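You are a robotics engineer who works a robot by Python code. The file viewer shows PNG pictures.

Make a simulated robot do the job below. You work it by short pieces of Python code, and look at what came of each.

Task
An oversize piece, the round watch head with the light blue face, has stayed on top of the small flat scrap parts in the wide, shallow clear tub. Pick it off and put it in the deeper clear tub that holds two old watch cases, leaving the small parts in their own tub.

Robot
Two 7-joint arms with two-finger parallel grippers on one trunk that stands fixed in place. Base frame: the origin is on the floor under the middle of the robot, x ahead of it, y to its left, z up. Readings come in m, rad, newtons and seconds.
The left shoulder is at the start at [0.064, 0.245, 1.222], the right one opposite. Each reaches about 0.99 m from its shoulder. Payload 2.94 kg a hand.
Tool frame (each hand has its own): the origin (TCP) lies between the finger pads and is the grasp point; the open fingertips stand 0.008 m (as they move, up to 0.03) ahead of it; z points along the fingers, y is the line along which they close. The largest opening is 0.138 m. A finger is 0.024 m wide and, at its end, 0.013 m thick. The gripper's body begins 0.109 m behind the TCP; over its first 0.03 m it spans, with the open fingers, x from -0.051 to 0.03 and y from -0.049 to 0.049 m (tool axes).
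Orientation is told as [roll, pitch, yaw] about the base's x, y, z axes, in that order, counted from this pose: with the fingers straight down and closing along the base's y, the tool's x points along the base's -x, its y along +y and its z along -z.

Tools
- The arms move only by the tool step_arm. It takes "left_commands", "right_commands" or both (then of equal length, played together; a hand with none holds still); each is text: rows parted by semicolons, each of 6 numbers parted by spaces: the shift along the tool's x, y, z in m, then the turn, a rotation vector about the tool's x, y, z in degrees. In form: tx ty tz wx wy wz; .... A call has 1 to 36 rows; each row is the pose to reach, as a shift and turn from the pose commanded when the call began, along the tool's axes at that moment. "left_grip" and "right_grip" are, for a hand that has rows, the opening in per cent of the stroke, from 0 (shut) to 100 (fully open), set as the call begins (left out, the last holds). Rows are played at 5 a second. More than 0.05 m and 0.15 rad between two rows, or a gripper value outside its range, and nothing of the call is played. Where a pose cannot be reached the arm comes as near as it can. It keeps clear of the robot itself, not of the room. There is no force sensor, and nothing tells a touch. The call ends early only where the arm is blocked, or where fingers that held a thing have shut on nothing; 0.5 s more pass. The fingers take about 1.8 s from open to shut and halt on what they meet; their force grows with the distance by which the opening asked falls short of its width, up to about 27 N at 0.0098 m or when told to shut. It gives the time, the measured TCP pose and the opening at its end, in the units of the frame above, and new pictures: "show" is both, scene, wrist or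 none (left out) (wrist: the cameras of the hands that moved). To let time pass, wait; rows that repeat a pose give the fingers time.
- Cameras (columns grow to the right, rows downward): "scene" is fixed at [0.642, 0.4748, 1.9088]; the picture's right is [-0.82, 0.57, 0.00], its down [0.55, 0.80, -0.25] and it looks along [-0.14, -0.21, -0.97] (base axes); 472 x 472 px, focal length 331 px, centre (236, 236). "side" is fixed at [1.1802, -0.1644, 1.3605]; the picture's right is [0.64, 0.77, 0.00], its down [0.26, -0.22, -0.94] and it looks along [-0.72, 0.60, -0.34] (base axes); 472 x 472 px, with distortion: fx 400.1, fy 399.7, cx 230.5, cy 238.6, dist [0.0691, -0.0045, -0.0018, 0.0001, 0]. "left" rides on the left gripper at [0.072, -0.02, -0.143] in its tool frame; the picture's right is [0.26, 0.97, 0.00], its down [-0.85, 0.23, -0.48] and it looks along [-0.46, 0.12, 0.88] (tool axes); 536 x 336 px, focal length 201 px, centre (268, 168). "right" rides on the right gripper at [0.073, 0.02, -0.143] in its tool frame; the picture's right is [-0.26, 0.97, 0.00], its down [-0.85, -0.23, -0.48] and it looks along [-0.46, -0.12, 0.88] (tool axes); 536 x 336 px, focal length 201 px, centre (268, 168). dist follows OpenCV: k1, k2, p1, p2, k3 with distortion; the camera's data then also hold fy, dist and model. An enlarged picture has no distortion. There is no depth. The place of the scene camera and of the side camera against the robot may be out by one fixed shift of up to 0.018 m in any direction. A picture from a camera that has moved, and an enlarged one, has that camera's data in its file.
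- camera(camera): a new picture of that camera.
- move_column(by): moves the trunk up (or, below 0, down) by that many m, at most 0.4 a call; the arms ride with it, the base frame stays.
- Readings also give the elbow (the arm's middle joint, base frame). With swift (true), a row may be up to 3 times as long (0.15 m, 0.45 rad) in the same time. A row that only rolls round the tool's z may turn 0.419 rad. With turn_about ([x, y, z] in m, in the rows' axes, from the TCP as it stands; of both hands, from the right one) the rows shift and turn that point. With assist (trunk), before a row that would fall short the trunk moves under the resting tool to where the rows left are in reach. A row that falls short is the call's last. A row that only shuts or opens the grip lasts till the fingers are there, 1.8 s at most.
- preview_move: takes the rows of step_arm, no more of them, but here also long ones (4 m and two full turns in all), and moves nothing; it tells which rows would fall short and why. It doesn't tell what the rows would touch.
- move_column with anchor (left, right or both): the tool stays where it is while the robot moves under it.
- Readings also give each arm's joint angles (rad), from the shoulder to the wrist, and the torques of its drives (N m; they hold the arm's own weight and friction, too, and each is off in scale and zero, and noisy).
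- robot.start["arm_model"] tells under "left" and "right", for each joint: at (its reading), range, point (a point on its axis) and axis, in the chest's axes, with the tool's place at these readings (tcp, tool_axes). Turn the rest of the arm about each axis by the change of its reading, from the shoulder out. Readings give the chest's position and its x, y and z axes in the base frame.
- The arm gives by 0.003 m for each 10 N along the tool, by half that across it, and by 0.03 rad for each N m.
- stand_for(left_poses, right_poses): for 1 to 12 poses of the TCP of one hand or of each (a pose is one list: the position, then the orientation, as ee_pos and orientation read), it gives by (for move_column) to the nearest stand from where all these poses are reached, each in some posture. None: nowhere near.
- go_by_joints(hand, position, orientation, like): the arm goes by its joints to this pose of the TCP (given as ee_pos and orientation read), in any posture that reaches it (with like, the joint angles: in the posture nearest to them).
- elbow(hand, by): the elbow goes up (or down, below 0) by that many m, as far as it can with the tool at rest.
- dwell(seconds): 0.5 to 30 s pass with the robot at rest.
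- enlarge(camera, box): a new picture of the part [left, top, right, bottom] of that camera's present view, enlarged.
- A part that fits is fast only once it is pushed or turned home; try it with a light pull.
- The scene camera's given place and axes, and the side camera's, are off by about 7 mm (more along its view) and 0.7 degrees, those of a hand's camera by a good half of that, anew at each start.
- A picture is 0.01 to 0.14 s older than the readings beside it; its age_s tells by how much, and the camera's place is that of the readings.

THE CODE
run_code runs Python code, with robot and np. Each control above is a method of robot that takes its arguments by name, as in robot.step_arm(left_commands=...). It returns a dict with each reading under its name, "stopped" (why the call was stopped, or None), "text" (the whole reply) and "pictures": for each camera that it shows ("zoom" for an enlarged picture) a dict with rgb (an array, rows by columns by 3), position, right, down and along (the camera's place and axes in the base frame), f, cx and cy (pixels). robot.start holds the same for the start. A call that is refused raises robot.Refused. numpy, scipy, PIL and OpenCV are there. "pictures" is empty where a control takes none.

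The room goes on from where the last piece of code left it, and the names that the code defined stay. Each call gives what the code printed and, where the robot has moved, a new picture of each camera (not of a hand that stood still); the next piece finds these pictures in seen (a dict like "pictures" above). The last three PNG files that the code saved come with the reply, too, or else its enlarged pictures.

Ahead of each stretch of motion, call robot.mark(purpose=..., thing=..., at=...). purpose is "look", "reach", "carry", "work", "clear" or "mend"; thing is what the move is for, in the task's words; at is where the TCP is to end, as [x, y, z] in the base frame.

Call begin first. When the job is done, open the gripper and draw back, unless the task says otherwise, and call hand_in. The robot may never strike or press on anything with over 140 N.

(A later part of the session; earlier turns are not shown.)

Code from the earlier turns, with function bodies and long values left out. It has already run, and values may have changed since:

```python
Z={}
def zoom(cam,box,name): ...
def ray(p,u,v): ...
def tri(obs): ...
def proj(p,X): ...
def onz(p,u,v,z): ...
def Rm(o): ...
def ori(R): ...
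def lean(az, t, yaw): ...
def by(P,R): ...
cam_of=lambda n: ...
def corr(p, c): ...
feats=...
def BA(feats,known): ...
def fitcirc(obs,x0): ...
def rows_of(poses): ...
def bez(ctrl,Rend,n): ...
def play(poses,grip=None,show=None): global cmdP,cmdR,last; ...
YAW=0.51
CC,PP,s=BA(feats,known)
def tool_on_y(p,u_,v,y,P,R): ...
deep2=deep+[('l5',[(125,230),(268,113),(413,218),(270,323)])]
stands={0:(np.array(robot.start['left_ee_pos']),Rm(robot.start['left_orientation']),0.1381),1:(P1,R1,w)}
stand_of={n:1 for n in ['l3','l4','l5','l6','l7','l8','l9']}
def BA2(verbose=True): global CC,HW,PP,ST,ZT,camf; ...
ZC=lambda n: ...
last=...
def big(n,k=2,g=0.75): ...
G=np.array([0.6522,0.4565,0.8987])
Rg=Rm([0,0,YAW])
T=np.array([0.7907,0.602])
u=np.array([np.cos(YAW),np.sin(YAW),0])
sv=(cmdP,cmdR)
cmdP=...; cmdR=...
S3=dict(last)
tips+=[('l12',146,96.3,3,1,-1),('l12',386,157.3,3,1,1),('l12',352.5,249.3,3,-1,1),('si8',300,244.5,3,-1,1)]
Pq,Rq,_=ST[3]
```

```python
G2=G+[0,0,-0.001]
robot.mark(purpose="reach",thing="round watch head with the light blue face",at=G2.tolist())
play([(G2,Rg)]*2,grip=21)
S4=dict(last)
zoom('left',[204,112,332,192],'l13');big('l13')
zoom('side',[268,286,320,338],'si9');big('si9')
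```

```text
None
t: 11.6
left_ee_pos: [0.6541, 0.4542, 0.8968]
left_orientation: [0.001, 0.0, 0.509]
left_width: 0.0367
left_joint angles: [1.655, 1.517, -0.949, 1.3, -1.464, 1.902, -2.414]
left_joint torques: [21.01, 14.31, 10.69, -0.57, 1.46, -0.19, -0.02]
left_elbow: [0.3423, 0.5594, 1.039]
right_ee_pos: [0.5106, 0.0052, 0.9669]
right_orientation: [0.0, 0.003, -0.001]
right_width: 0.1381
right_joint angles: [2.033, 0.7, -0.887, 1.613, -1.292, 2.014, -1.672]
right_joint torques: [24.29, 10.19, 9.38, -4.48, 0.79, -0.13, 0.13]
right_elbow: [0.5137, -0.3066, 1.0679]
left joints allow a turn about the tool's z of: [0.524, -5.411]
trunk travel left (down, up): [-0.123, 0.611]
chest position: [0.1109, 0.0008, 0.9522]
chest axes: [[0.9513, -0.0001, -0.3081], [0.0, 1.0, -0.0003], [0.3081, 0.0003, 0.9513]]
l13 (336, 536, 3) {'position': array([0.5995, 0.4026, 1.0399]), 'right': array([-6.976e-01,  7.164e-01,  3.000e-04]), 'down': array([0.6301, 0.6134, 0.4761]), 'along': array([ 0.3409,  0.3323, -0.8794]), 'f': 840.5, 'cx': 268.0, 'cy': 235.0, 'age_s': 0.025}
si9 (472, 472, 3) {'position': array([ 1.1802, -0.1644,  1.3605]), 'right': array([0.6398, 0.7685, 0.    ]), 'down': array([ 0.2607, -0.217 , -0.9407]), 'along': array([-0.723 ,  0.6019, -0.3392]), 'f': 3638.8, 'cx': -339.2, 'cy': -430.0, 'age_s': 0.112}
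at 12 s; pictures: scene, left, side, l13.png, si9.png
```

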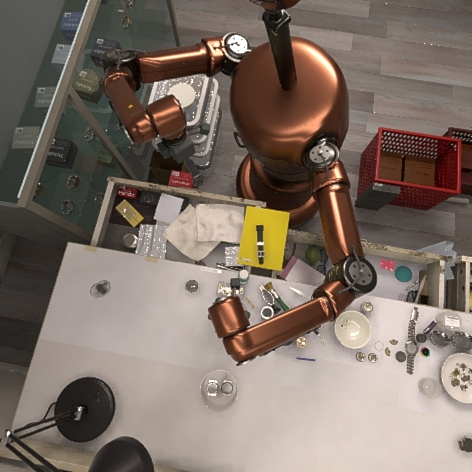

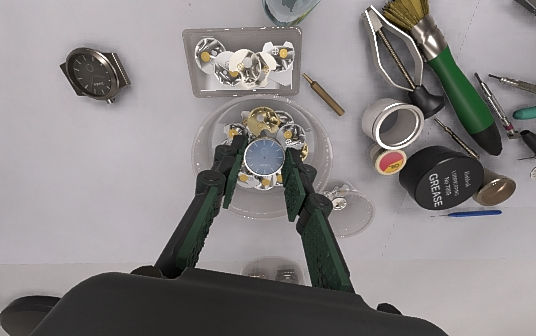

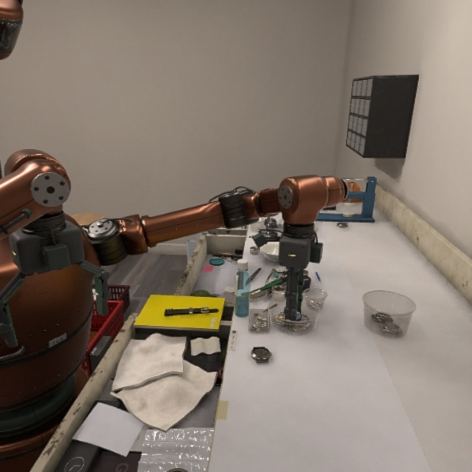

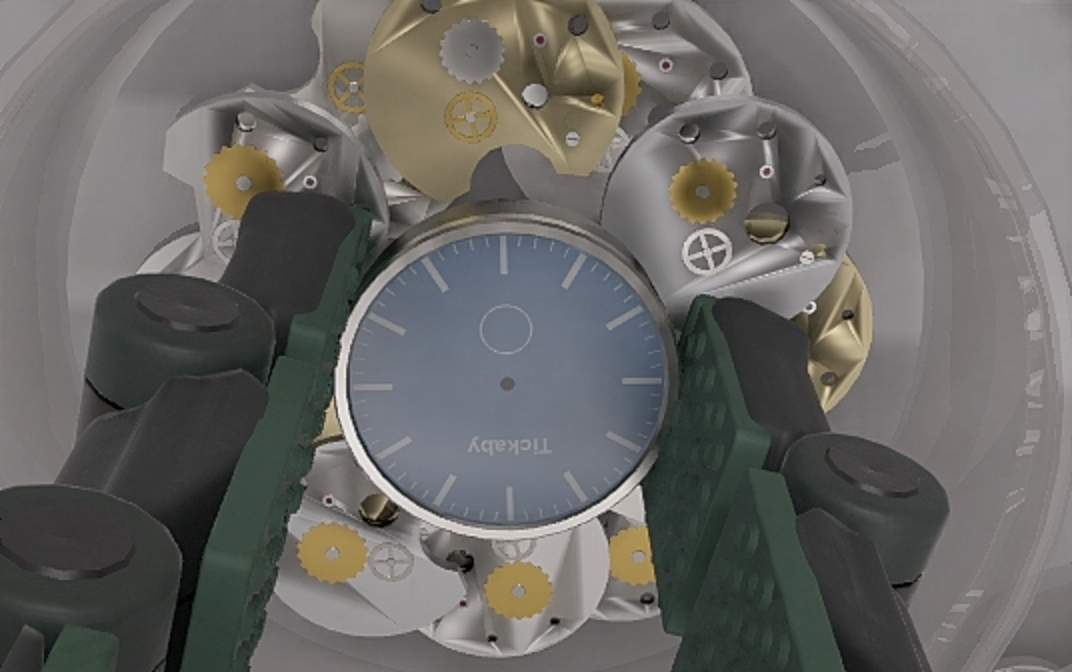

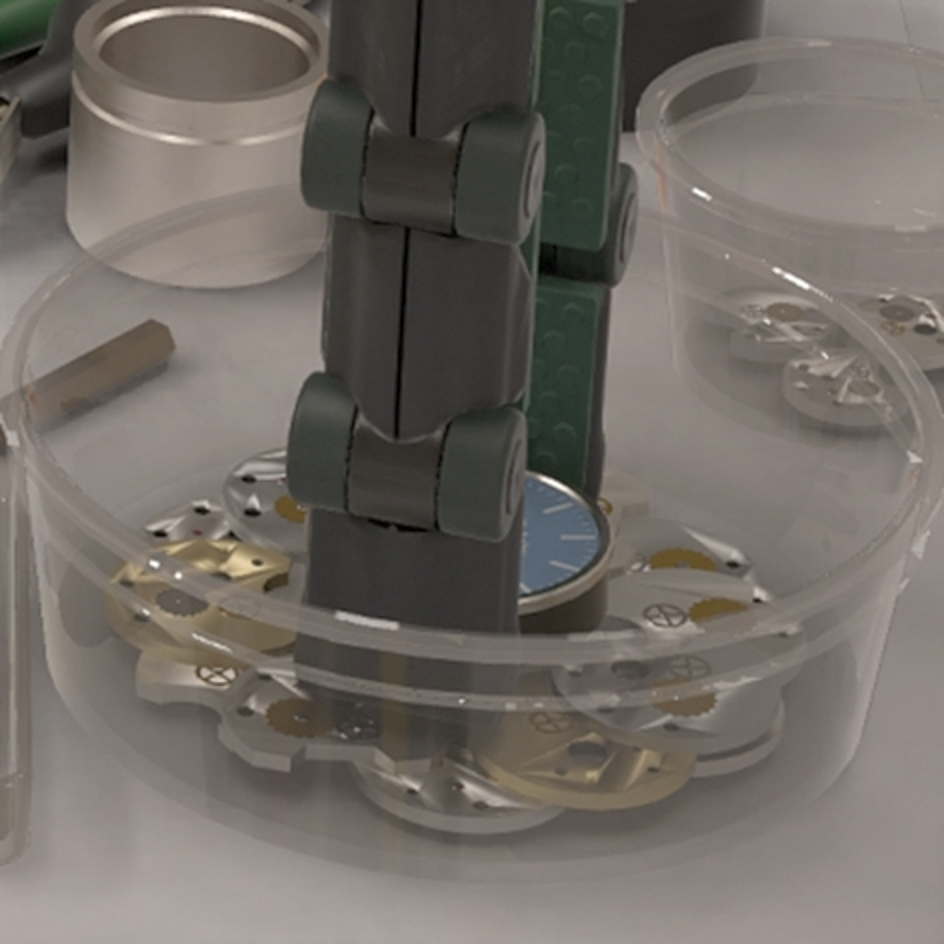

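```python
T=np.array([0.791,0.6022])
def plan(th,yaw,az,off=0.006,zb=0.874):
    global cmdP,cmdR
    sv=(cmdP,cmdR)
    ua=np.array([np.cos(az),np.sin(az),0])
    Rl=lean(az,np.radians(th),yaw)
    Pp=np.r_[T,zb]+off*ua-0.033*Rl[:,2]; Pa=Pp-0.058*Rl[:,2]
    c=bez([G2+[0,0,0.07],G2+[0,0,0.10],Pa+[-0.03,-0.025,0.025],Pa],Rl,17)
    cmdP,cmdR=Pa,Rl
    d=bez([Pp],Rl,6)
    cmdP,cmdR=sv
    return c,d
for th,yaw,az in [(13,0.7,0.6),(15,0.7,0.6),(15,0.65,0.65),(16,0.7,0.7),(17,0.7,0.7)]:
    c,d=plan(th,yaw,az)
    print(th,yaw,az,robot.preview_move(left_commands=rows_of(c+d))['text'])
for P,R in c: print(P.round(3),(P+0.033*R[:,2]).round(3))
```

```text
13 0.7 0.6 every row is in reach
15 0.7 0.6 every row is in reach
15 0.65 0.65 every row is in reach
16 0.7 0.7 every row is in reach
17 0.7 0.7 every row is in reach
[0.652 0.457 0.903] [0.652 0.457 0.87 ]
[0.652 0.457 0.912] [0.653 0.457 0.879]
[0.653 0.457 0.923] [0.653 0.458 0.89 ]
[0.654 0.458 0.937] [0.655 0.459 0.904]
[0.657 0.462 0.952] [0.659 0.463 0.92 ]
[0.664 0.47  0.966] [0.667 0.472 0.933]
[0.675 0.482 0.975] [0.678 0.485 0.942]
[0.687 0.496 0.98 ] [0.691 0.499 0.947]
[0.7   0.511 0.982] [0.705 0.514 0.949]
[0.713 0.525 0.982] [0.718 0.529 0.949]
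[0.726 0.539 0.98 ] [0.731 0.543 0.948]
[0.738 0.552 0.978] [0.744 0.556 0.946]
[0.749 0.563 0.975] [0.755 0.568 0.943]
[0.758 0.573 0.971] [0.765 0.578 0.939]
[0.766 0.58  0.967] [0.773 0.586 0.935]
[0.772 0.586 0.964] [0.779 0.592 0.932]
[0.775 0.589 0.961] [0.783 0.595 0.929]
at 12 s; pictures: scene, side
```

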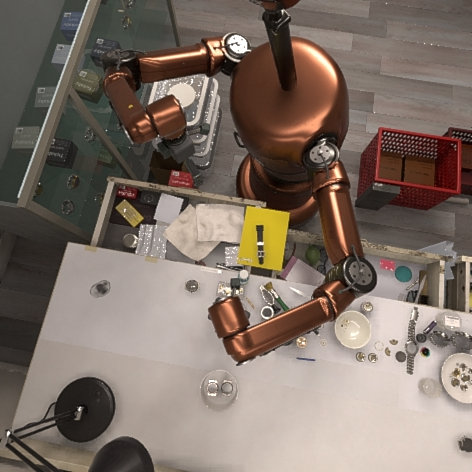

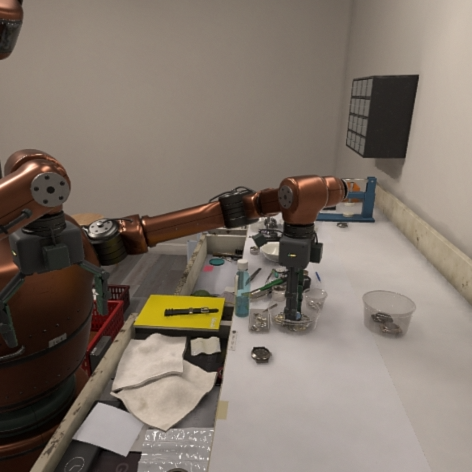

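```python
c,d=plan(15,0.65,0.65)
robot.mark(purpose="carry",thing="round watch head to the deeper clear tub with the two old watch cases",at=d[-1][0].tolist())
play(c)
S5=dict(last)
zoom('left',[156,82,380,222],'l14');big('l14')
zoom('side',[346,262,426,342],'si10');big('si10')
zoom('side',[268,286,320,338],'si11')
```

```text
None
t: 16.1
left_ee_pos: [0.7781, 0.5902, 0.9609]
left_orientation: [0.004, -0.262, 0.65]
left_width: 0.0367
left_joint angles: [1.965, 1.304, -1.145, 0.597, -1.784, 1.74, -2.787]
left_joint torques: [26.3, 6.11, 7.07, 0.58, 1.04, -0.44, -0.03]
left_elbow: [0.405, 0.4983, 1.0831]
right_ee_pos: [0.5107, 0.0053, 0.9668]
right_orientation: [0.0, 0.003, -0.001]
right_width: 0.1381
right_joint angles: [2.028, 0.7, -0.888, 1.613, -1.295, 2.011, -1.674]
right_joint torques: [24.13, 9.75, 8.64, -4.85, 0.8, -0.17, 0.12]
right_elbow: [0.5159, -0.307, 1.0699]
left joints allow a turn about the tool's z of: [0.175, -5.76]
trunk travel left (down, up): [-0.123, 0.611]
chest position: [0.1103, 0.0007, 0.9529]
chest axes: [[0.952, -0.0001, -0.3062], [0.0, 1.0, -0.0003], [0.3062, 0.0003, 0.952]]
l14 (336, 536, 3) {'position': array([0.7069, 0.5104, 1.0808]), 'right': array([-0.786 ,  0.6147, -0.0655]), 'down': array([0.4152, 0.6033, 0.6809]), 'along': array([ 0.4581,  0.508 , -0.7294]), 'f': 480.3, 'cx': 268.0, 'cy': 206.3, 'age_s': 0.045}
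si10 (472, 472, 3) {'position': array([ 1.1802, -0.1644,  1.3605]), 'right': array([0.6398, 0.7685, 0.    ]), 'down': array([ 0.2607, -0.217 , -0.9407]), 'along': array([-0.723 ,  0.6019, -0.3392]), 'f': 2377.1, 'cx': -675.6, 'cy': -138.1, 'age_s': 0.098}
si11 (472, 472, 3) {'position': array([ 1.1802, -0.1644,  1.3605]), 'right': array([0.6398, 0.7685, 0.    ]), 'down': array([ 0.2607, -0.217 , -0.9407]), 'along': array([-0.723 ,  0.6019, -0.3392]), 'f': 3638.8, 'cx': -339.2, 'cy': -430.0, 'age_s': 0.098}
at 16 s; pictures: scene, left, side, l14.png, si10.png, si11.png
```

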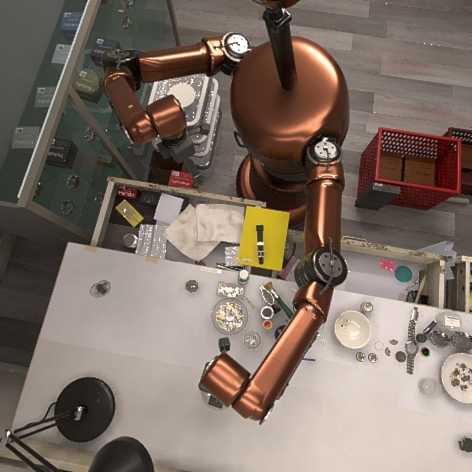

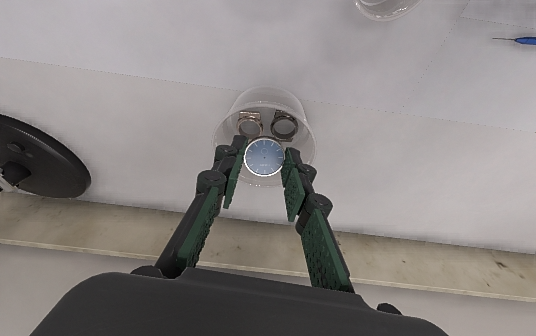

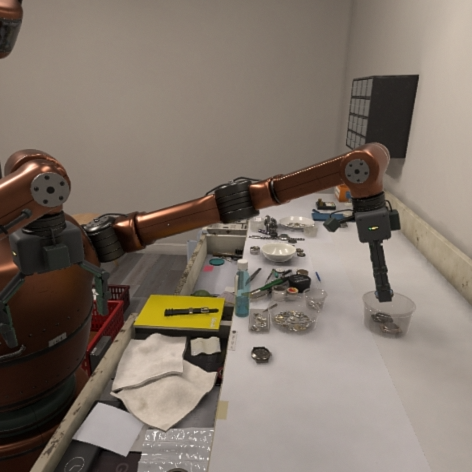

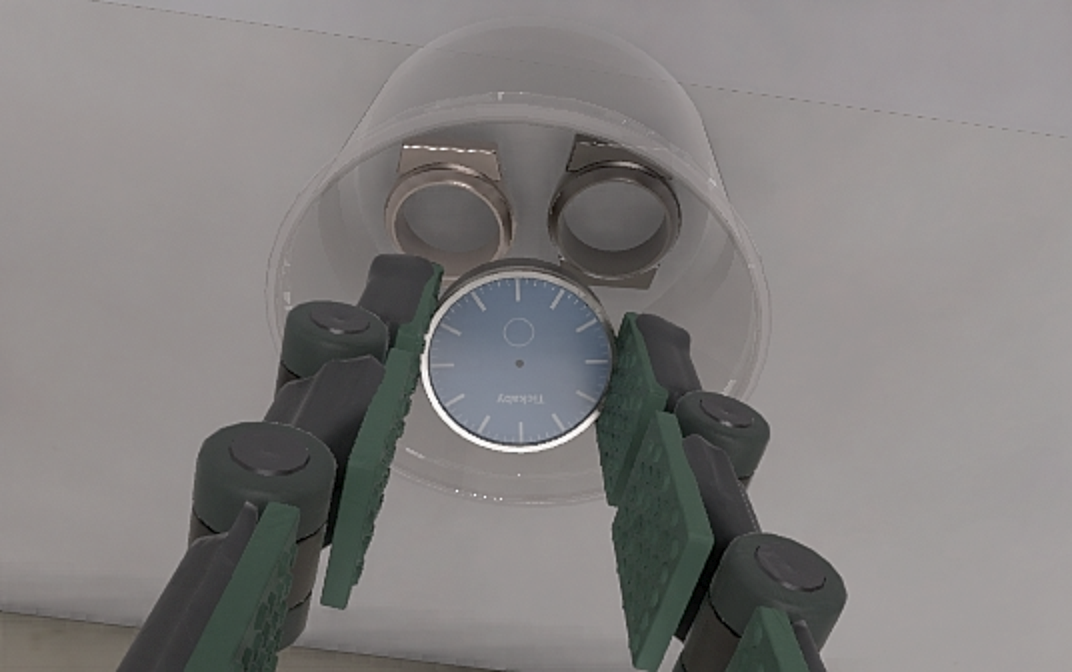

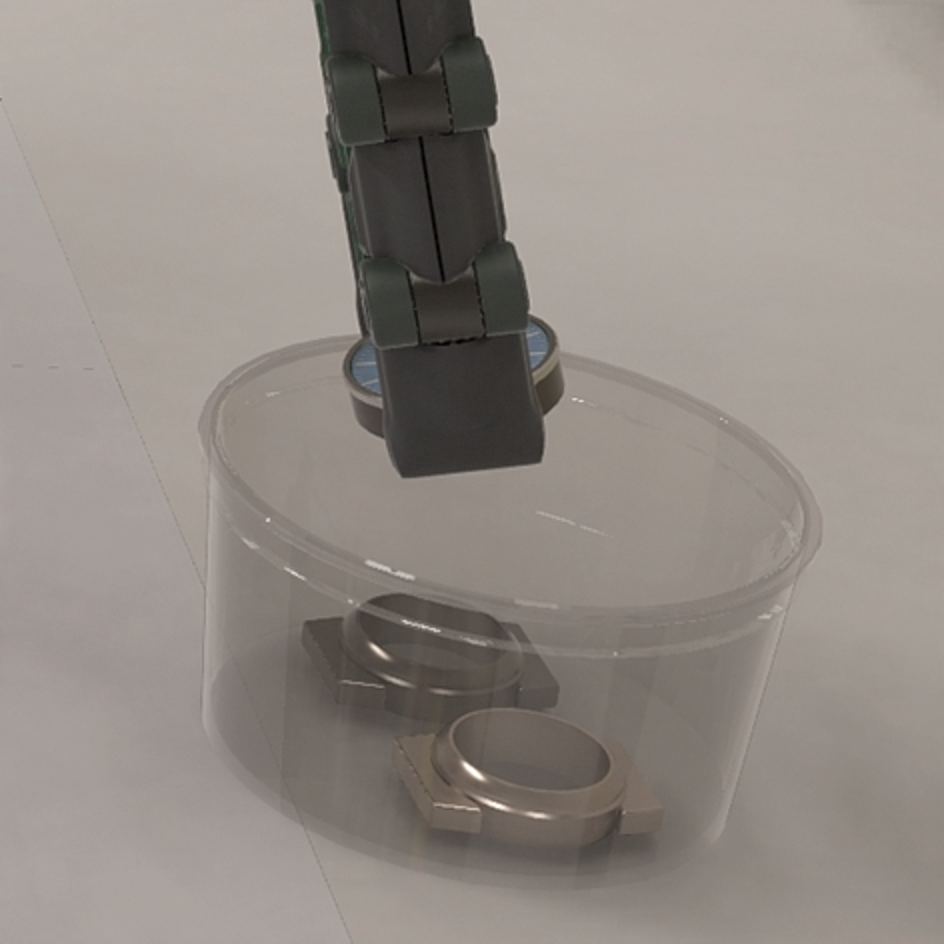

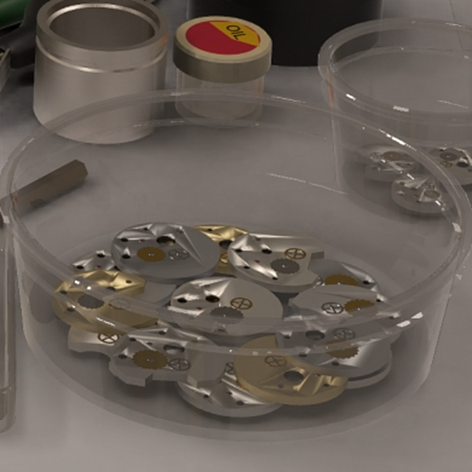

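```python
stands[5]=(np.array(S5['left_ee_pos']),Rm(S5['left_orientation']),S5['left_width']);stand_of.update(l14=5)
feats['cA']=feats['cA'][:2]+[('l14',225.5,116.5),('si10',265.5,375.5)]
feats['cB']=feats['cB'][:2]+[('l14',308,114),('si10',216.5,317)]
feats['Wh']=[('l14',259.7,181.7),('si10',226.5,180.5)]
BA2()
Pq,Rq,_=ST[5]
Wt=Rq.T@(PP['Wh']-Pq);print('held face in tool',Wt.round(4))
rim,rr=fitcirc([deep2[0],('l14',[(132.5,147),(386.5,156),(260,253)]),('si10',[(98.5,214),(411.5,263.5),(172,167.5),(300,308)])],[0.8,0.6,0.92,0.055]);print(rim,rr)
print(fitcirc([('l14',[(139,147),(379,156),(260,62),(260,247)]),('si10',[(105,216),(404,261),(172,173),(300,304)])],[0.8,0.6,0.92,0.055]))
print('cmd',cmdP,'est',Pq)
def clear(P,R,wd):
    # gap of the watch's underside to the cases; knuckle radius from the tub's axis
    a=np.linspace(0,2*np.pi,200)
    E=P+(R@np.stack([Wt[0]+0.019*np.cos(a),Wt[1]+0.019*np.sin(a),0*a+0.0335])).T
    g=[]
    for k in('cA','cB'):
        m=np.hypot(*(E[:,:2]-PP[k][:2]).T)<0.0165
        g.append(round(float(E[m,2].min()-PP[k][2]),4))
    K=[P+R@[sx*0.014,sy*(wd/2+0.021),-0.006] for sx in(1,-1) for sy in(1,-1)]
    return g,[(round(float(np.hypot(*(k[:2]-rim[:2]))),4),round(float(k[2]),3)) for k in K],(P+R@[Wt[0],Wt[1],0.0335]).round(4)
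print(clear(Pq+(d[-1][0]-cmdP),Rq,0.044))
```

```text
cost 65.64945044141362 max 3.321713719215078 238 246 hw,zt,dw 0.012293019225056915 0.029833694040147796 0.0012589992177265959
scene [-0.0002 -0.0001  0.0034 -0.0095 -0.0016  0.0057]
side [-0.0007  0.0099  0.0131 -0.0022 -0.0019 -0.0028]
left [ 0.0037 -0.0044 -0.0032 -0.003  -0.0001  0.005 ]
right [-0.0008 -0.0007 -0.0112  0.0009 -0.0016  0.0013]
stand 0 [ 0.0001 -0.0004  0.0001 -0.0009 -0.0011  0.0008]
stand 1 [-0.0002  0.0006 -0.0001  0.001   0.0005 -0.0021]
stand 2 [ 0.0004  0.0003 -0.0001  0.0005 -0.0002 -0.0003]
stand 3 [ 0.0003 -0.0003  0.0002 -0.0002 -0.0005 -0.0002]
stand 5 [-0.0005 -0.0002 -0.0003 -0.0002  0.0008 -0.0001]
W [0.6533 0.4557 0.8744]
B [0.5565 0.3864 0.9951]
C [0.6033 0.3232 0.8614]
O [0.5756 0.5387 0.8809]
cA [0.8104 0.5918 0.871 ]
cB [0.7759 0.6163 0.8709]
w2 [0.6977 0.3118 0.8674]
punch [0.581  0.4311 0.8603]
ring [0.5562 0.5104 0.8853]
gr [0.5523 0.5922 0.8864]
gTop [0.6312 0.4298 0.8645]
gLU [0.6592 0.4218 0.8646]
gLL [0.6872 0.4591 0.8662]
gB [0.6763 0.4798 0.8646]
gRU [0.625  0.4585 0.8643]
gL [0.6788 0.445  0.8643]
gRL [0.6484 0.4875 0.8643]
Wh [0.7834 0.5944 0.9395]
tip res [-0.4  0.7  3.   0.3  2.7 -0.8  3.  -1.5  0.3 -0.5 -0.   0.7  1.  -0.7
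 -0.5 -0.6 -1.3 -1.4 -1.1 -1.2  0.1 -0.2 -3.3  1.6 -2.7  0.7 -2.5  1.2
  0.7 -0.5]
held face in tool [-0.0015 -0.0001  0.0223]
[0.792  0.6024 0.9186 0.0541] [-0.      0.0005  0.0003 -0.      0.0011  0.0005 -0.001   0.0004 -0.0005
 -0.0005  0.0002 -0.     -0.0004 -0.0006]
(array([0.7921, 0.6016, 0.9185, 0.0507]), array([ 0.0005,  0.0004, -0.001 , -0.001 ,  0.001 ,  0.0011, -0.0004,
       -0.0006]))
cmd [0.77702671 0.59157745 0.96189925] est [0.77762802 0.5900068  0.96064721]
([-0.002, -0.0028], [(0.0459, 0.907), (0.0481, 0.907), (0.0426, 0.914), (0.0449, 0.914)], array([0.7976, 0.6053, 0.8726]))
at 16 s; pictures: none, as the robot has not moved
```

```python
for sy in(1,-1):
    for y in (0.0394,0.042): print(sy,y,2*proj(camf('l14'),Pq+Rq@[0.010,sy*y,-0.006]).round(1))
Pp=d[-1][0]+np.array([0,0,0.0018])+0.0012*cmdR[:,1]
print(Pp,clear(Pq+(Pp-cmdP),Rq,0.044))
d2=bez([Pp],cmdR,8)
print(robot.preview_move(left_commands=rows_of(d2))['text'])
```

```text
1 0.0394 [765.6 432.4]
1 0.042 [780.4 435.8]
-1 0.0394 [289.8 319. ]
-1 0.042 [273. 315.]
[0.7882509  0.6016175  0.90767555] ([-0.0001, -0.0011], [(0.047, 0.909), (0.047, 0.908), (0.0437, 0.916), (0.0437, 0.916)], array([0.7968, 0.6062, 0.8744]))
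every row is in reach
at 16 s; pictures: scene, side
```

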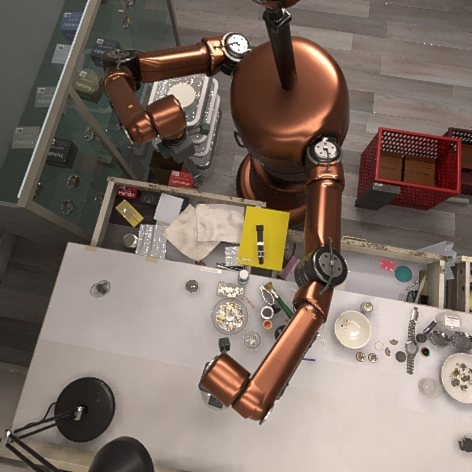

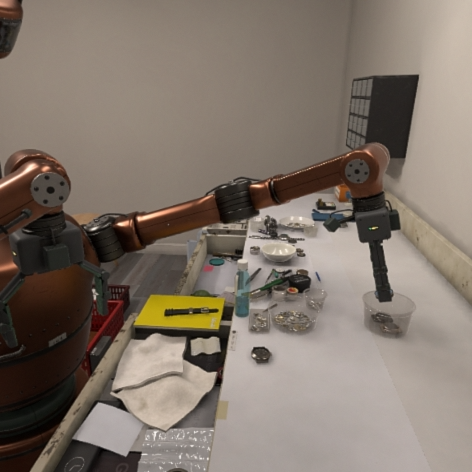

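```python
robot.mark(purpose="carry",thing="round watch head into the deeper clear tub",at=Pp.tolist())
play(d2)
S6=dict(last)
print(clear(np.array(S6['left_ee_pos']),Rm(S6['left_orientation']),0.044))
zoom('left',[156,100,380,240],'l15');big('l15')
zoom('side',[346,262,426,342],'si12');big('si12')
```

```text
None
t: 18.0
left_ee_pos: [0.7887, 0.6008, 0.9073]
left_orientation: [0.004, -0.262, 0.65]
left_width: 0.0367
left_joint angles: [1.854, 1.311, -1.134, 0.623, -1.744, 1.651, -2.775]
left_joint torques: [25.59, 9.53, 7.79, 0.39, 1.25, -0.69, -0.05]
left_elbow: [0.4065, 0.5073, 1.0551]
right_ee_pos: [0.5108, 0.0053, 0.9667]
right_orientation: [0.0, 0.003, -0.001]
right_width: 0.1381
right_joint angles: [2.028, 0.7, -0.888, 1.613, -1.295, 2.011, -1.674]
right_joint torques: [24.74, 9.55, 9.23, -4.54, 0.79, -0.12, 0.11]
right_elbow: [0.5159, -0.307, 1.0699]
left joints allow a turn about the tool's z of: [0.175, -5.76]
trunk travel left (down, up): [-0.123, 0.611]
chest position: [0.1104, 0.0008, 0.9529]
chest axes: [[0.9519, -0.0001, -0.3063], [0.0, 1.0, -0.0004], [0.3063, 0.0004, 0.9519]]
([0.0008, -0.0003], [(0.0475, 0.91), (0.0462, 0.909), (0.0445, 0.917), (0.0431, 0.917)], array([0.7967, 0.607 , 0.8753]))
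l15 (336, 536, 3) {'position': array([0.7159, 0.5205, 1.0275]), 'right': array([-0.7859,  0.6149, -0.0647]), 'down': array([0.417 , 0.6044, 0.6788]), 'along': array([ 0.4565,  0.5065, -0.7314]), 'f': 480.3, 'cx': 268.0, 'cy': 163.2, 'age_s': 0.036}
si12 (472, 472, 3) {'position': array([ 1.1802, -0.1644,  1.3605]), 'right': array([0.6398, 0.7685, 0.    ]), 'down': array([ 0.2607, -0.217 , -0.9407]), 'along': array([-0.723 ,  0.6019, -0.3392]), 'f': 2377.1, 'cx': -675.6, 'cy': -138.1, 'age_s': 0.056}
at 18 s; pictures: scene, left, side, l15.png, si12.png
```

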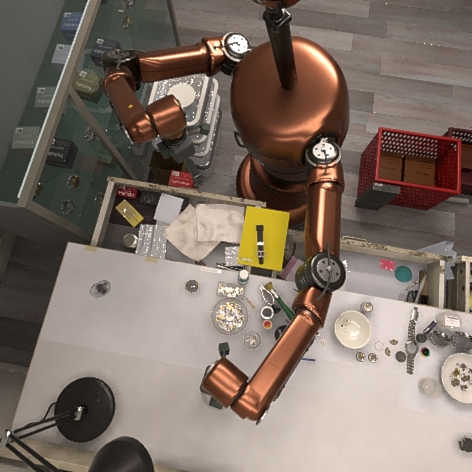

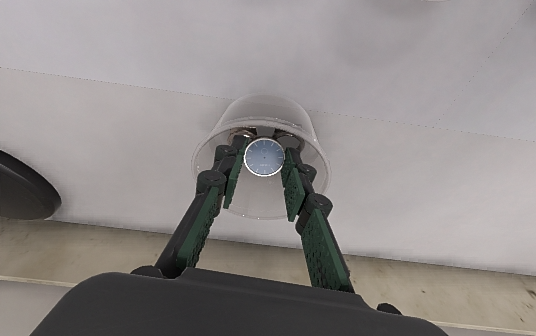

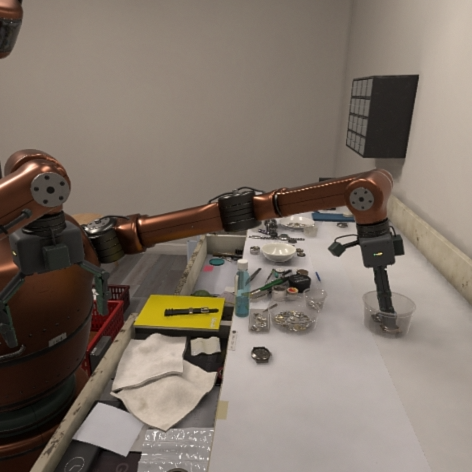

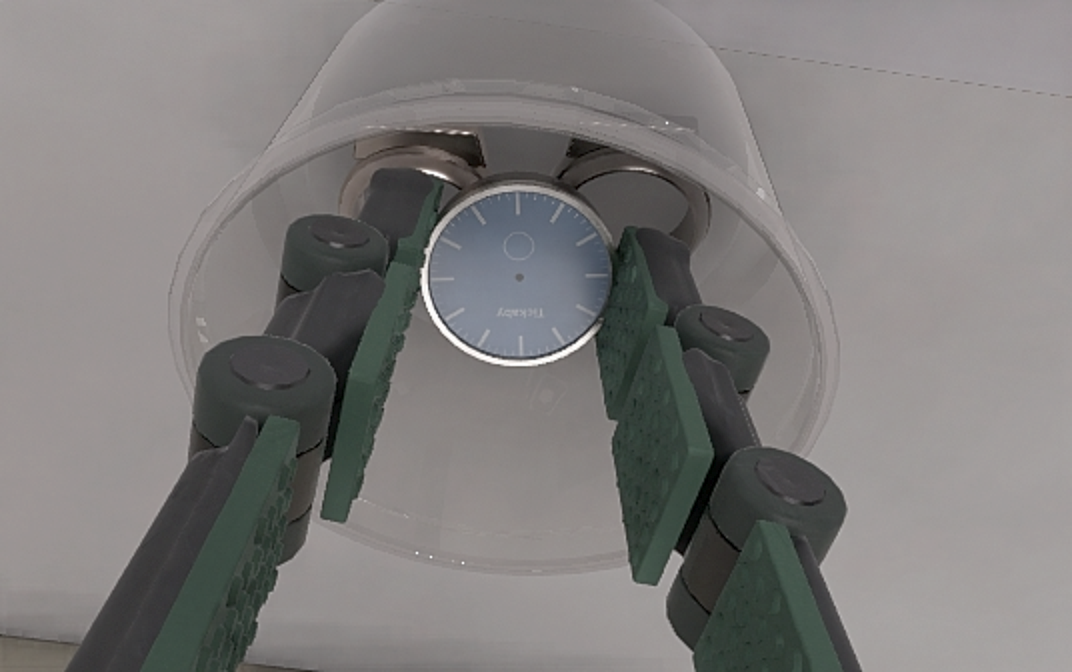

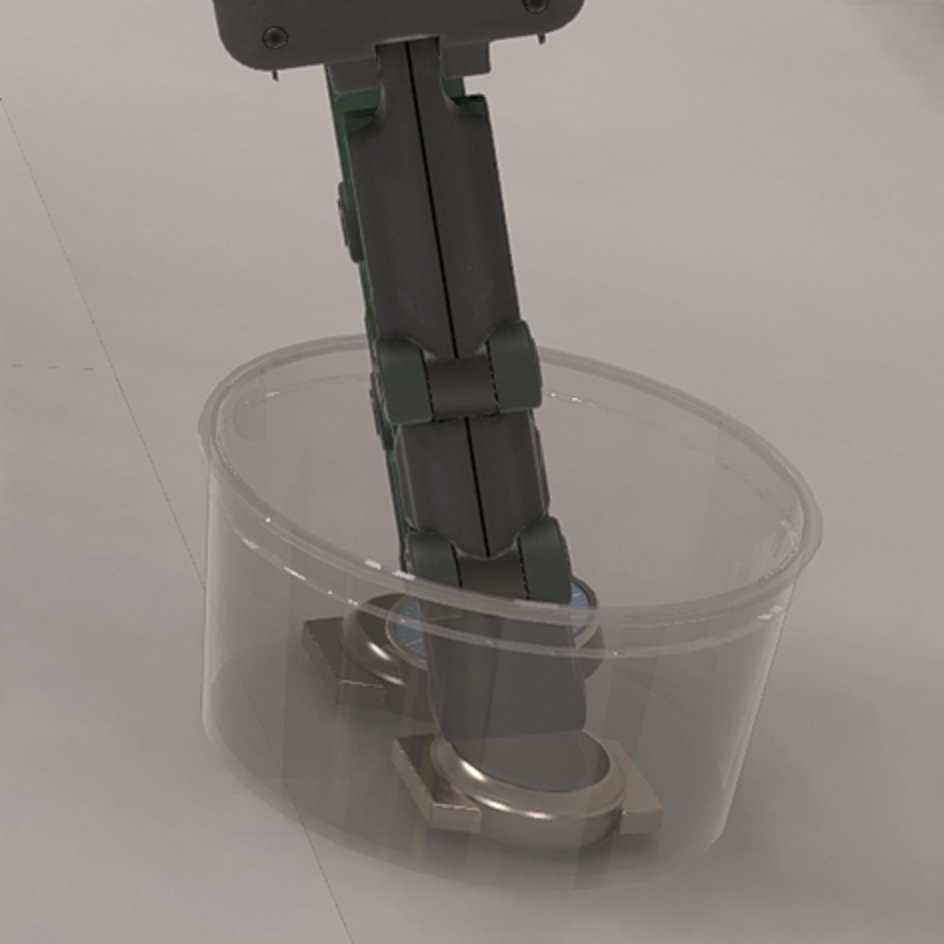

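```python
robot.mark(purpose="clear",thing="round watch head in the deeper clear tub",at=Pp.tolist())
play([(cmdP,cmdR)],grip=31.5)
zoom('left',[156,100,380,240],'l16');big('l16')
zoom('side',[346,262,426,342],'si13');big('si13')
ua=np.array([np.cos(0.65),np.sin(0.65),0])
Pe=Pp+[0,0,0.125]-0.055*ua
out=bez([Pp+[0,0,0.07]-0.002*ua,Pe],cmdR,10)
for P,R in out: print((P-Pp).round(4))
print(robot.preview_move(left_commands=rows_of(out))['text'])
```

```text
None
t: 18.6
left_ee_pos: [0.7892, 0.601, 0.9078]
left_orientation: [0.004, -0.26, 0.65]
left_width: 0.0434
left_joint angles: [1.855, 1.307, -1.134, 0.616, -1.745, 1.651, -2.779]
left_joint torques: [26.4, 9.54, 7.44, 0.33, 1.14, -0.51, 0.01]
left_elbow: [0.4077, 0.506, 1.0573]
right_ee_pos: [0.5107, 0.0052, 0.9668]
right_orientation: [0.0, 0.003, -0.001]
right_width: 0.1381
right_joint angles: [2.028, 0.7, -0.888, 1.613, -1.295, 2.011, -1.674]
right_joint torques: [24.4, 9.09, 9.09, -4.76, 0.83, -0.21, 0.05]
right_elbow: [0.5159, -0.307, 1.0699]
left joints allow a turn about the tool's z of: [0.175, -5.76]
trunk travel left (down, up): [-0.123, 0.611]
chest position: [0.1102, 0.0007, 0.9529]
chest axes: [[0.952, -0.0001, -0.3062], [0.0, 1.0, -0.0003], [0.3062, 0.0003, 0.952]]
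l16 (336, 536, 3) {'position': array([0.7163, 0.5207, 1.028 ]), 'right': array([-0.786 ,  0.6147, -0.0646]), 'down': array([0.4171, 0.6046, 0.6786]), 'along': array([ 0.4562,  0.5065, -0.7316]), 'f': 480.3, 'cx': 268.0, 'cy': 163.2, 'age_s': 0.039}
si13 (472, 472, 3) {'position': array([ 1.1802, -0.1644,  1.3605]), 'right': array([0.6398, 0.7685, 0.    ]), 'down': array([ 0.2607, -0.217 , -0.9407]), 'along': array([-0.723 ,  0.6019, -0.3392]), 'f': 2377.1, 'cx': -675.6, 'cy': -138.1, 'age_s': 0.059}
[-0.0002 -0.0002  0.0064]
[-0.0011 -0.0008  0.0178]
[-0.0031 -0.0024  0.0329]
[-0.0068 -0.0052  0.05  ]
[-0.0123 -0.0093  0.0678]
[-0.0192 -0.0146  0.0846]
[-0.0269 -0.0204  0.0996]
[-0.0343 -0.0261  0.1117]
[-0.0403 -0.0306  0.1203]
[-0.0438 -0.0333  0.125 ]
every row is in reach
at 19 s; pictures: scene, left, side, l16.png, si13.png
```

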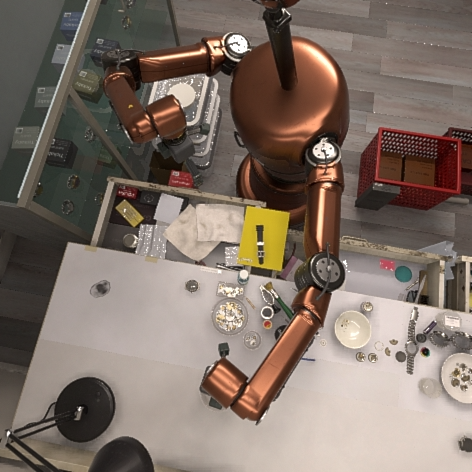

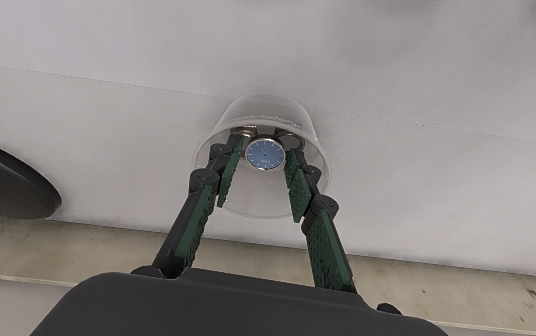

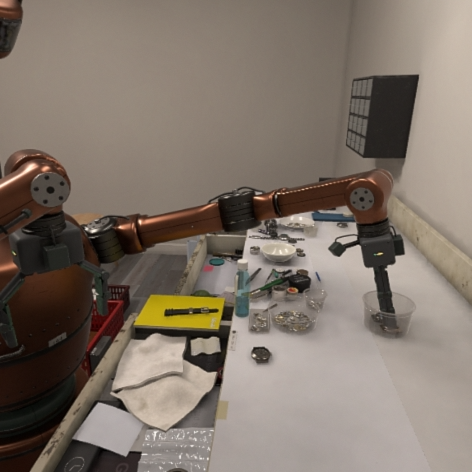

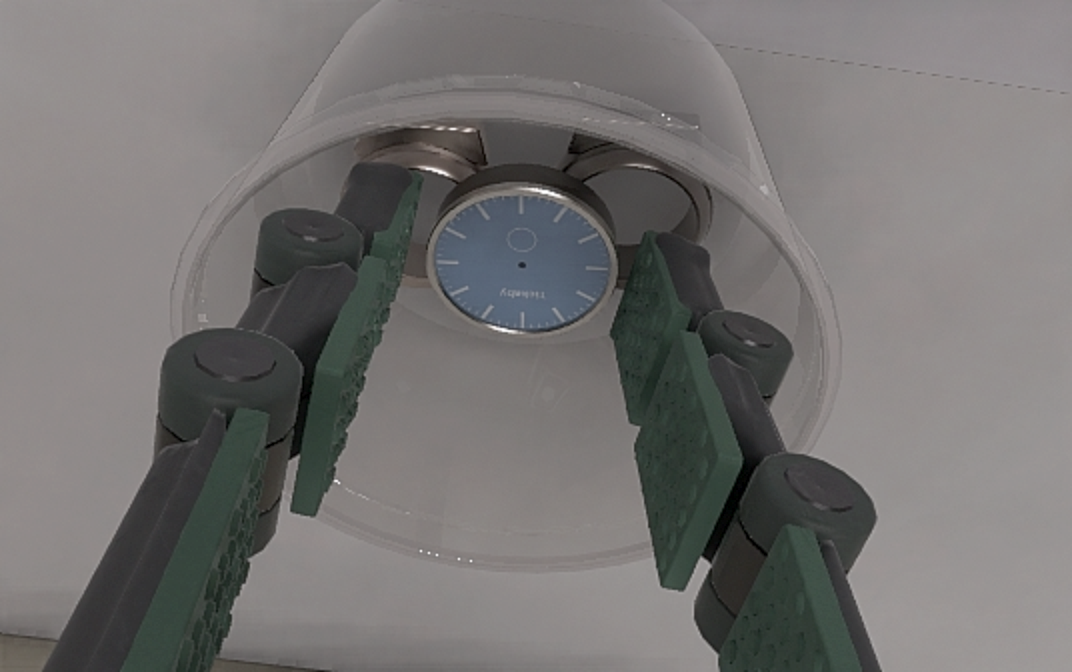

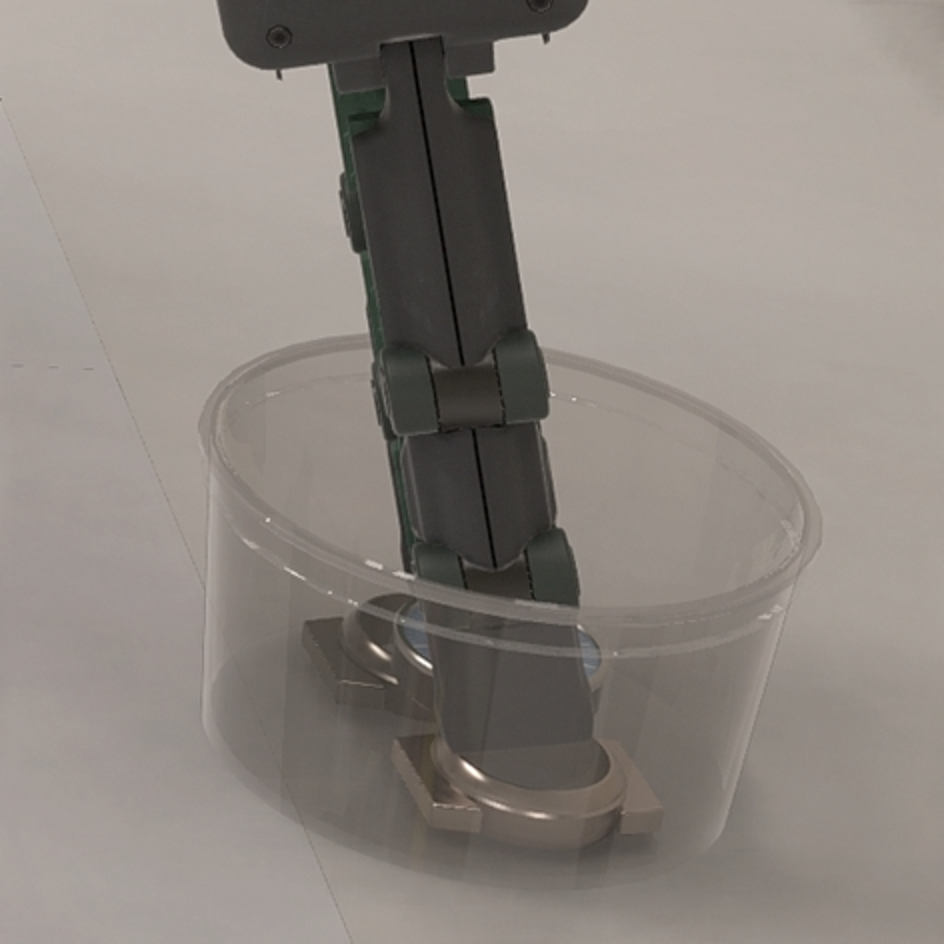

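```python
Pe=Pp+[0,0,0.14]-0.085*ua
robot.mark(purpose="clear",thing="deeper clear tub with the watch head",at=Pe.tolist())
Pm=Pp+[0,0,0.07]-0.016*ua
o1=bez([Pp+[0,0,0.04],Pm],cmdR,6)
print(robot.preview_move(left_commands=rows_of(o1+[(Pe,cmdR)]))['text'])
r=play(o1)
if r['stopped'] is None:
    play(bez([Pm+[0,0,0.035]-0.017*ua,Pe],cmdR,7),grip=100)
zoom('side',[346,270,426,350],'si14');big('si14')
zoom('scene',[190,260,290,360],'sc4')
p=robot.camera(camera='left')['pictures']['left'];uv=proj(p,[0.795,0.605,0.88]);print(uv)
zoom('left',[int(uv[0]-72),int(uv[1]-40),int(uv[0]+72),int(uv[1]+50)],'l17')
```

```text
every row is in reach
None
t: 20.3
left_ee_pos: [0.7753, 0.5909, 0.9761]
left_orientation: [0.004, -0.262, 0.65]
left_width: 0.0434
left_joint angles: [2.002, 1.295, -1.152, 0.565, -1.799, 1.759, -2.808]
left_joint torques: [26.02, 5.13, 6.52, 0.67, 1.04, -0.42, -0.03]
left_elbow: [0.409, 0.4917, 1.0877]
right_ee_pos: [0.5107, 0.0053, 0.9667]
right_orientation: [0.0, 0.003, -0.001]
right_width: 0.1381
right_joint angles: [2.028, 0.7, -0.888, 1.613, -1.295, 2.011, -1.674]
right_joint torques: [24.45, 9.96, 9.07, -4.8, 0.81, -0.13, 0.12]
right_elbow: [0.5159, -0.307, 1.0699]
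left joints allow a turn about the tool's z of: [0.175, -5.76]
trunk travel left (down, up): [-0.123, 0.611]
chest position: [0.1103, 0.0007, 0.9529]
chest axes: [[0.952, -0.0001, -0.3062], [0.0, 1.0, -0.0003], [0.3062, 0.0003, 0.952]]
None
t: 22.2
left_ee_pos: [0.7206, 0.5488, 1.0464]
left_orientation: [-0.001, -0.264, 0.649]
left_width: 0.1375
left_joint angles: [2.103, 1.401, -1.133, 0.822, -1.782, 1.932, -2.655]
left_joint torques: [23.41, 2.61, 8.14, 0.29, 1.06, -0.37, -0.02]
left_elbow: [0.3722, 0.5145, 1.111]
right_ee_pos: [0.5107, 0.0052, 0.9667]
right_orientation: [0.0, 0.003, -0.001]
right_width: 0.1381
right_joint angles: [2.028, 0.7, -0.888, 1.613, -1.295, 2.011, -1.674]
right_joint torques: [24.6, 9.22, 8.98, -4.52, 0.81, -0.22, 0.1]
right_elbow: [0.5159, -0.307, 1.0699]
left joints allow a turn about the tool's z of: [0.349, -5.585]
trunk travel left (down, up): [-0.123, 0.611]
chest position: [0.1102, 0.0007, 0.9529]
chest axes: [[0.952, -0.0001, -0.3062], [0.0, 1.0, -0.0003], [0.3062, 0.0002, 0.952]]
si14 (472, 472, 3) {'position': array([ 1.1802, -0.1644,  1.3605]), 'right': array([0.6398, 0.7685, 0.    ]), 'down': array([ 0.2607, -0.217 , -0.9407]), 'along': array([-0.723 ,  0.6019, -0.3392]), 'f': 2379.5, 'cx': -676.3, 'cy': -185.3, 'age_s': 0.09}
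sc4 (472, 472, 3) {'position': array([0.642 , 0.4748, 1.9088]), 'right': array([-0.8239,  0.5667,  0.    ]), 'down': array([ 0.5484,  0.7972, -0.2525]), 'along': array([-0.1431, -0.2081, -0.9676]), 'f': 1564.0, 'cx': 217.1, 'cy': -113.3, 'age_s': 0.12}
[261.00391171 138.05101341]
l17 (336, 536, 3) {'position': array([0.6485, 0.4689, 1.166 ]), 'right': array([-0.7859,  0.6145, -0.0681]), 'down': array([0.4141, 0.605 , 0.68  ]), 'along': array([ 0.4592,  0.5062, -0.73  ]), 'f': 747.2, 'cx': 294.1, 'cy': 261.1, 'age_s': 0.038}
at 22 s; pictures: scene, left, side, si14.png, sc4.png, l17.png
```

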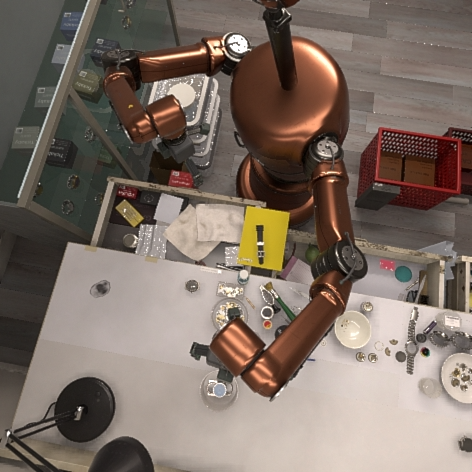

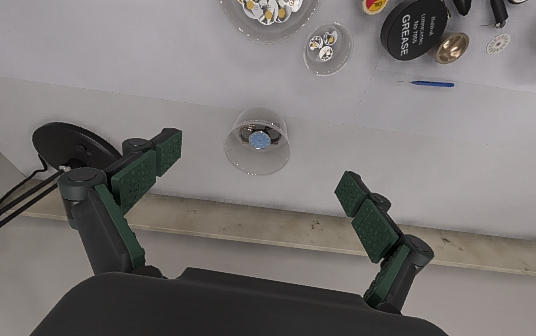

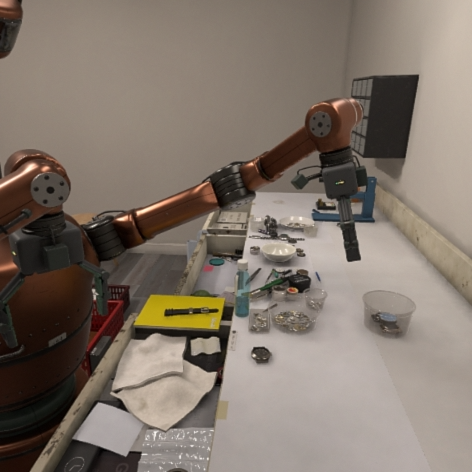

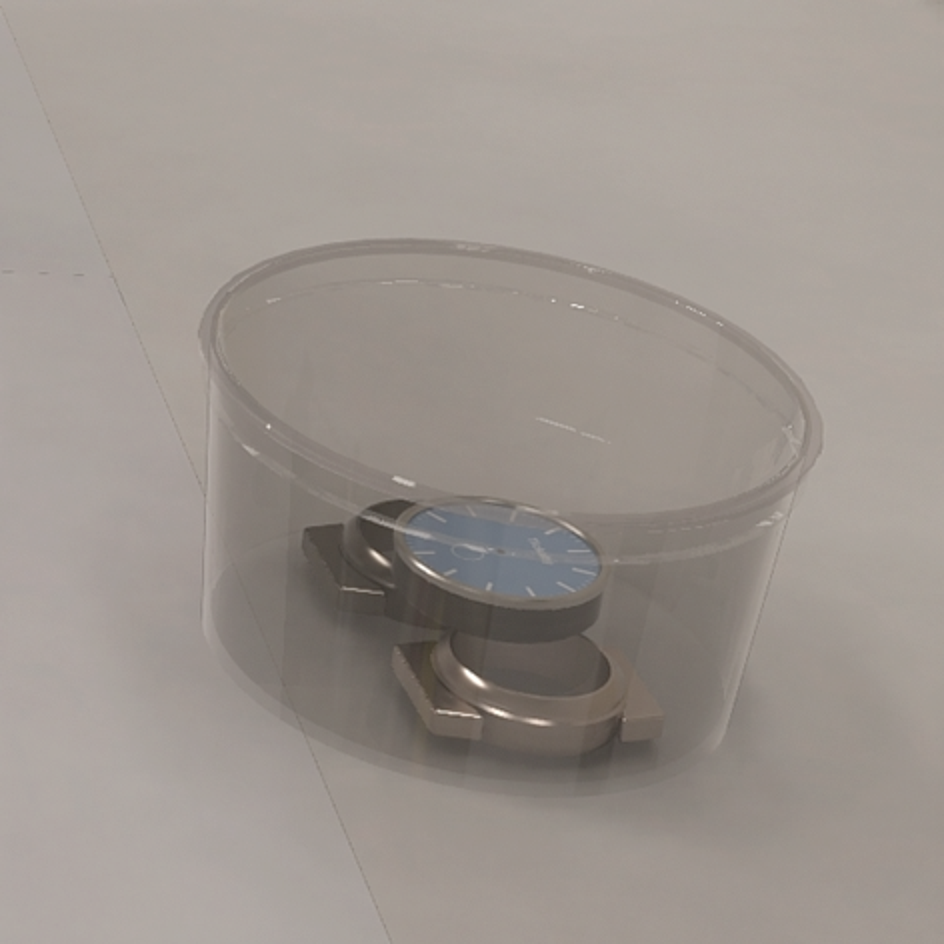

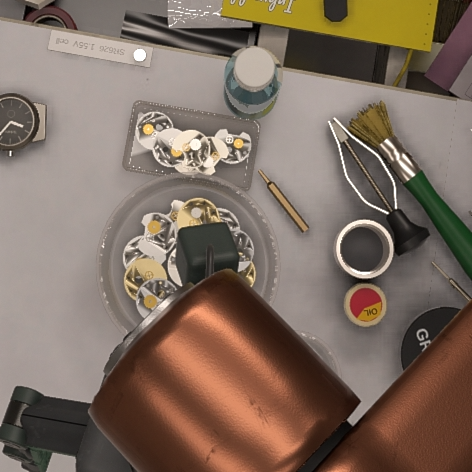

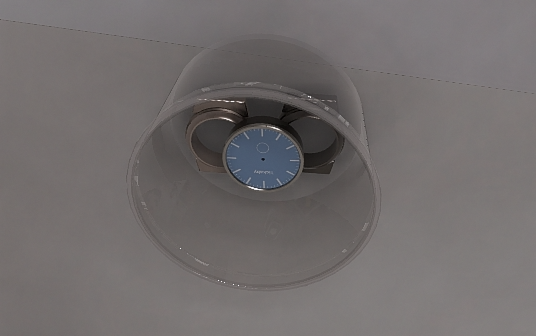

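Request:
hand_in()

```text
Handed in.
```

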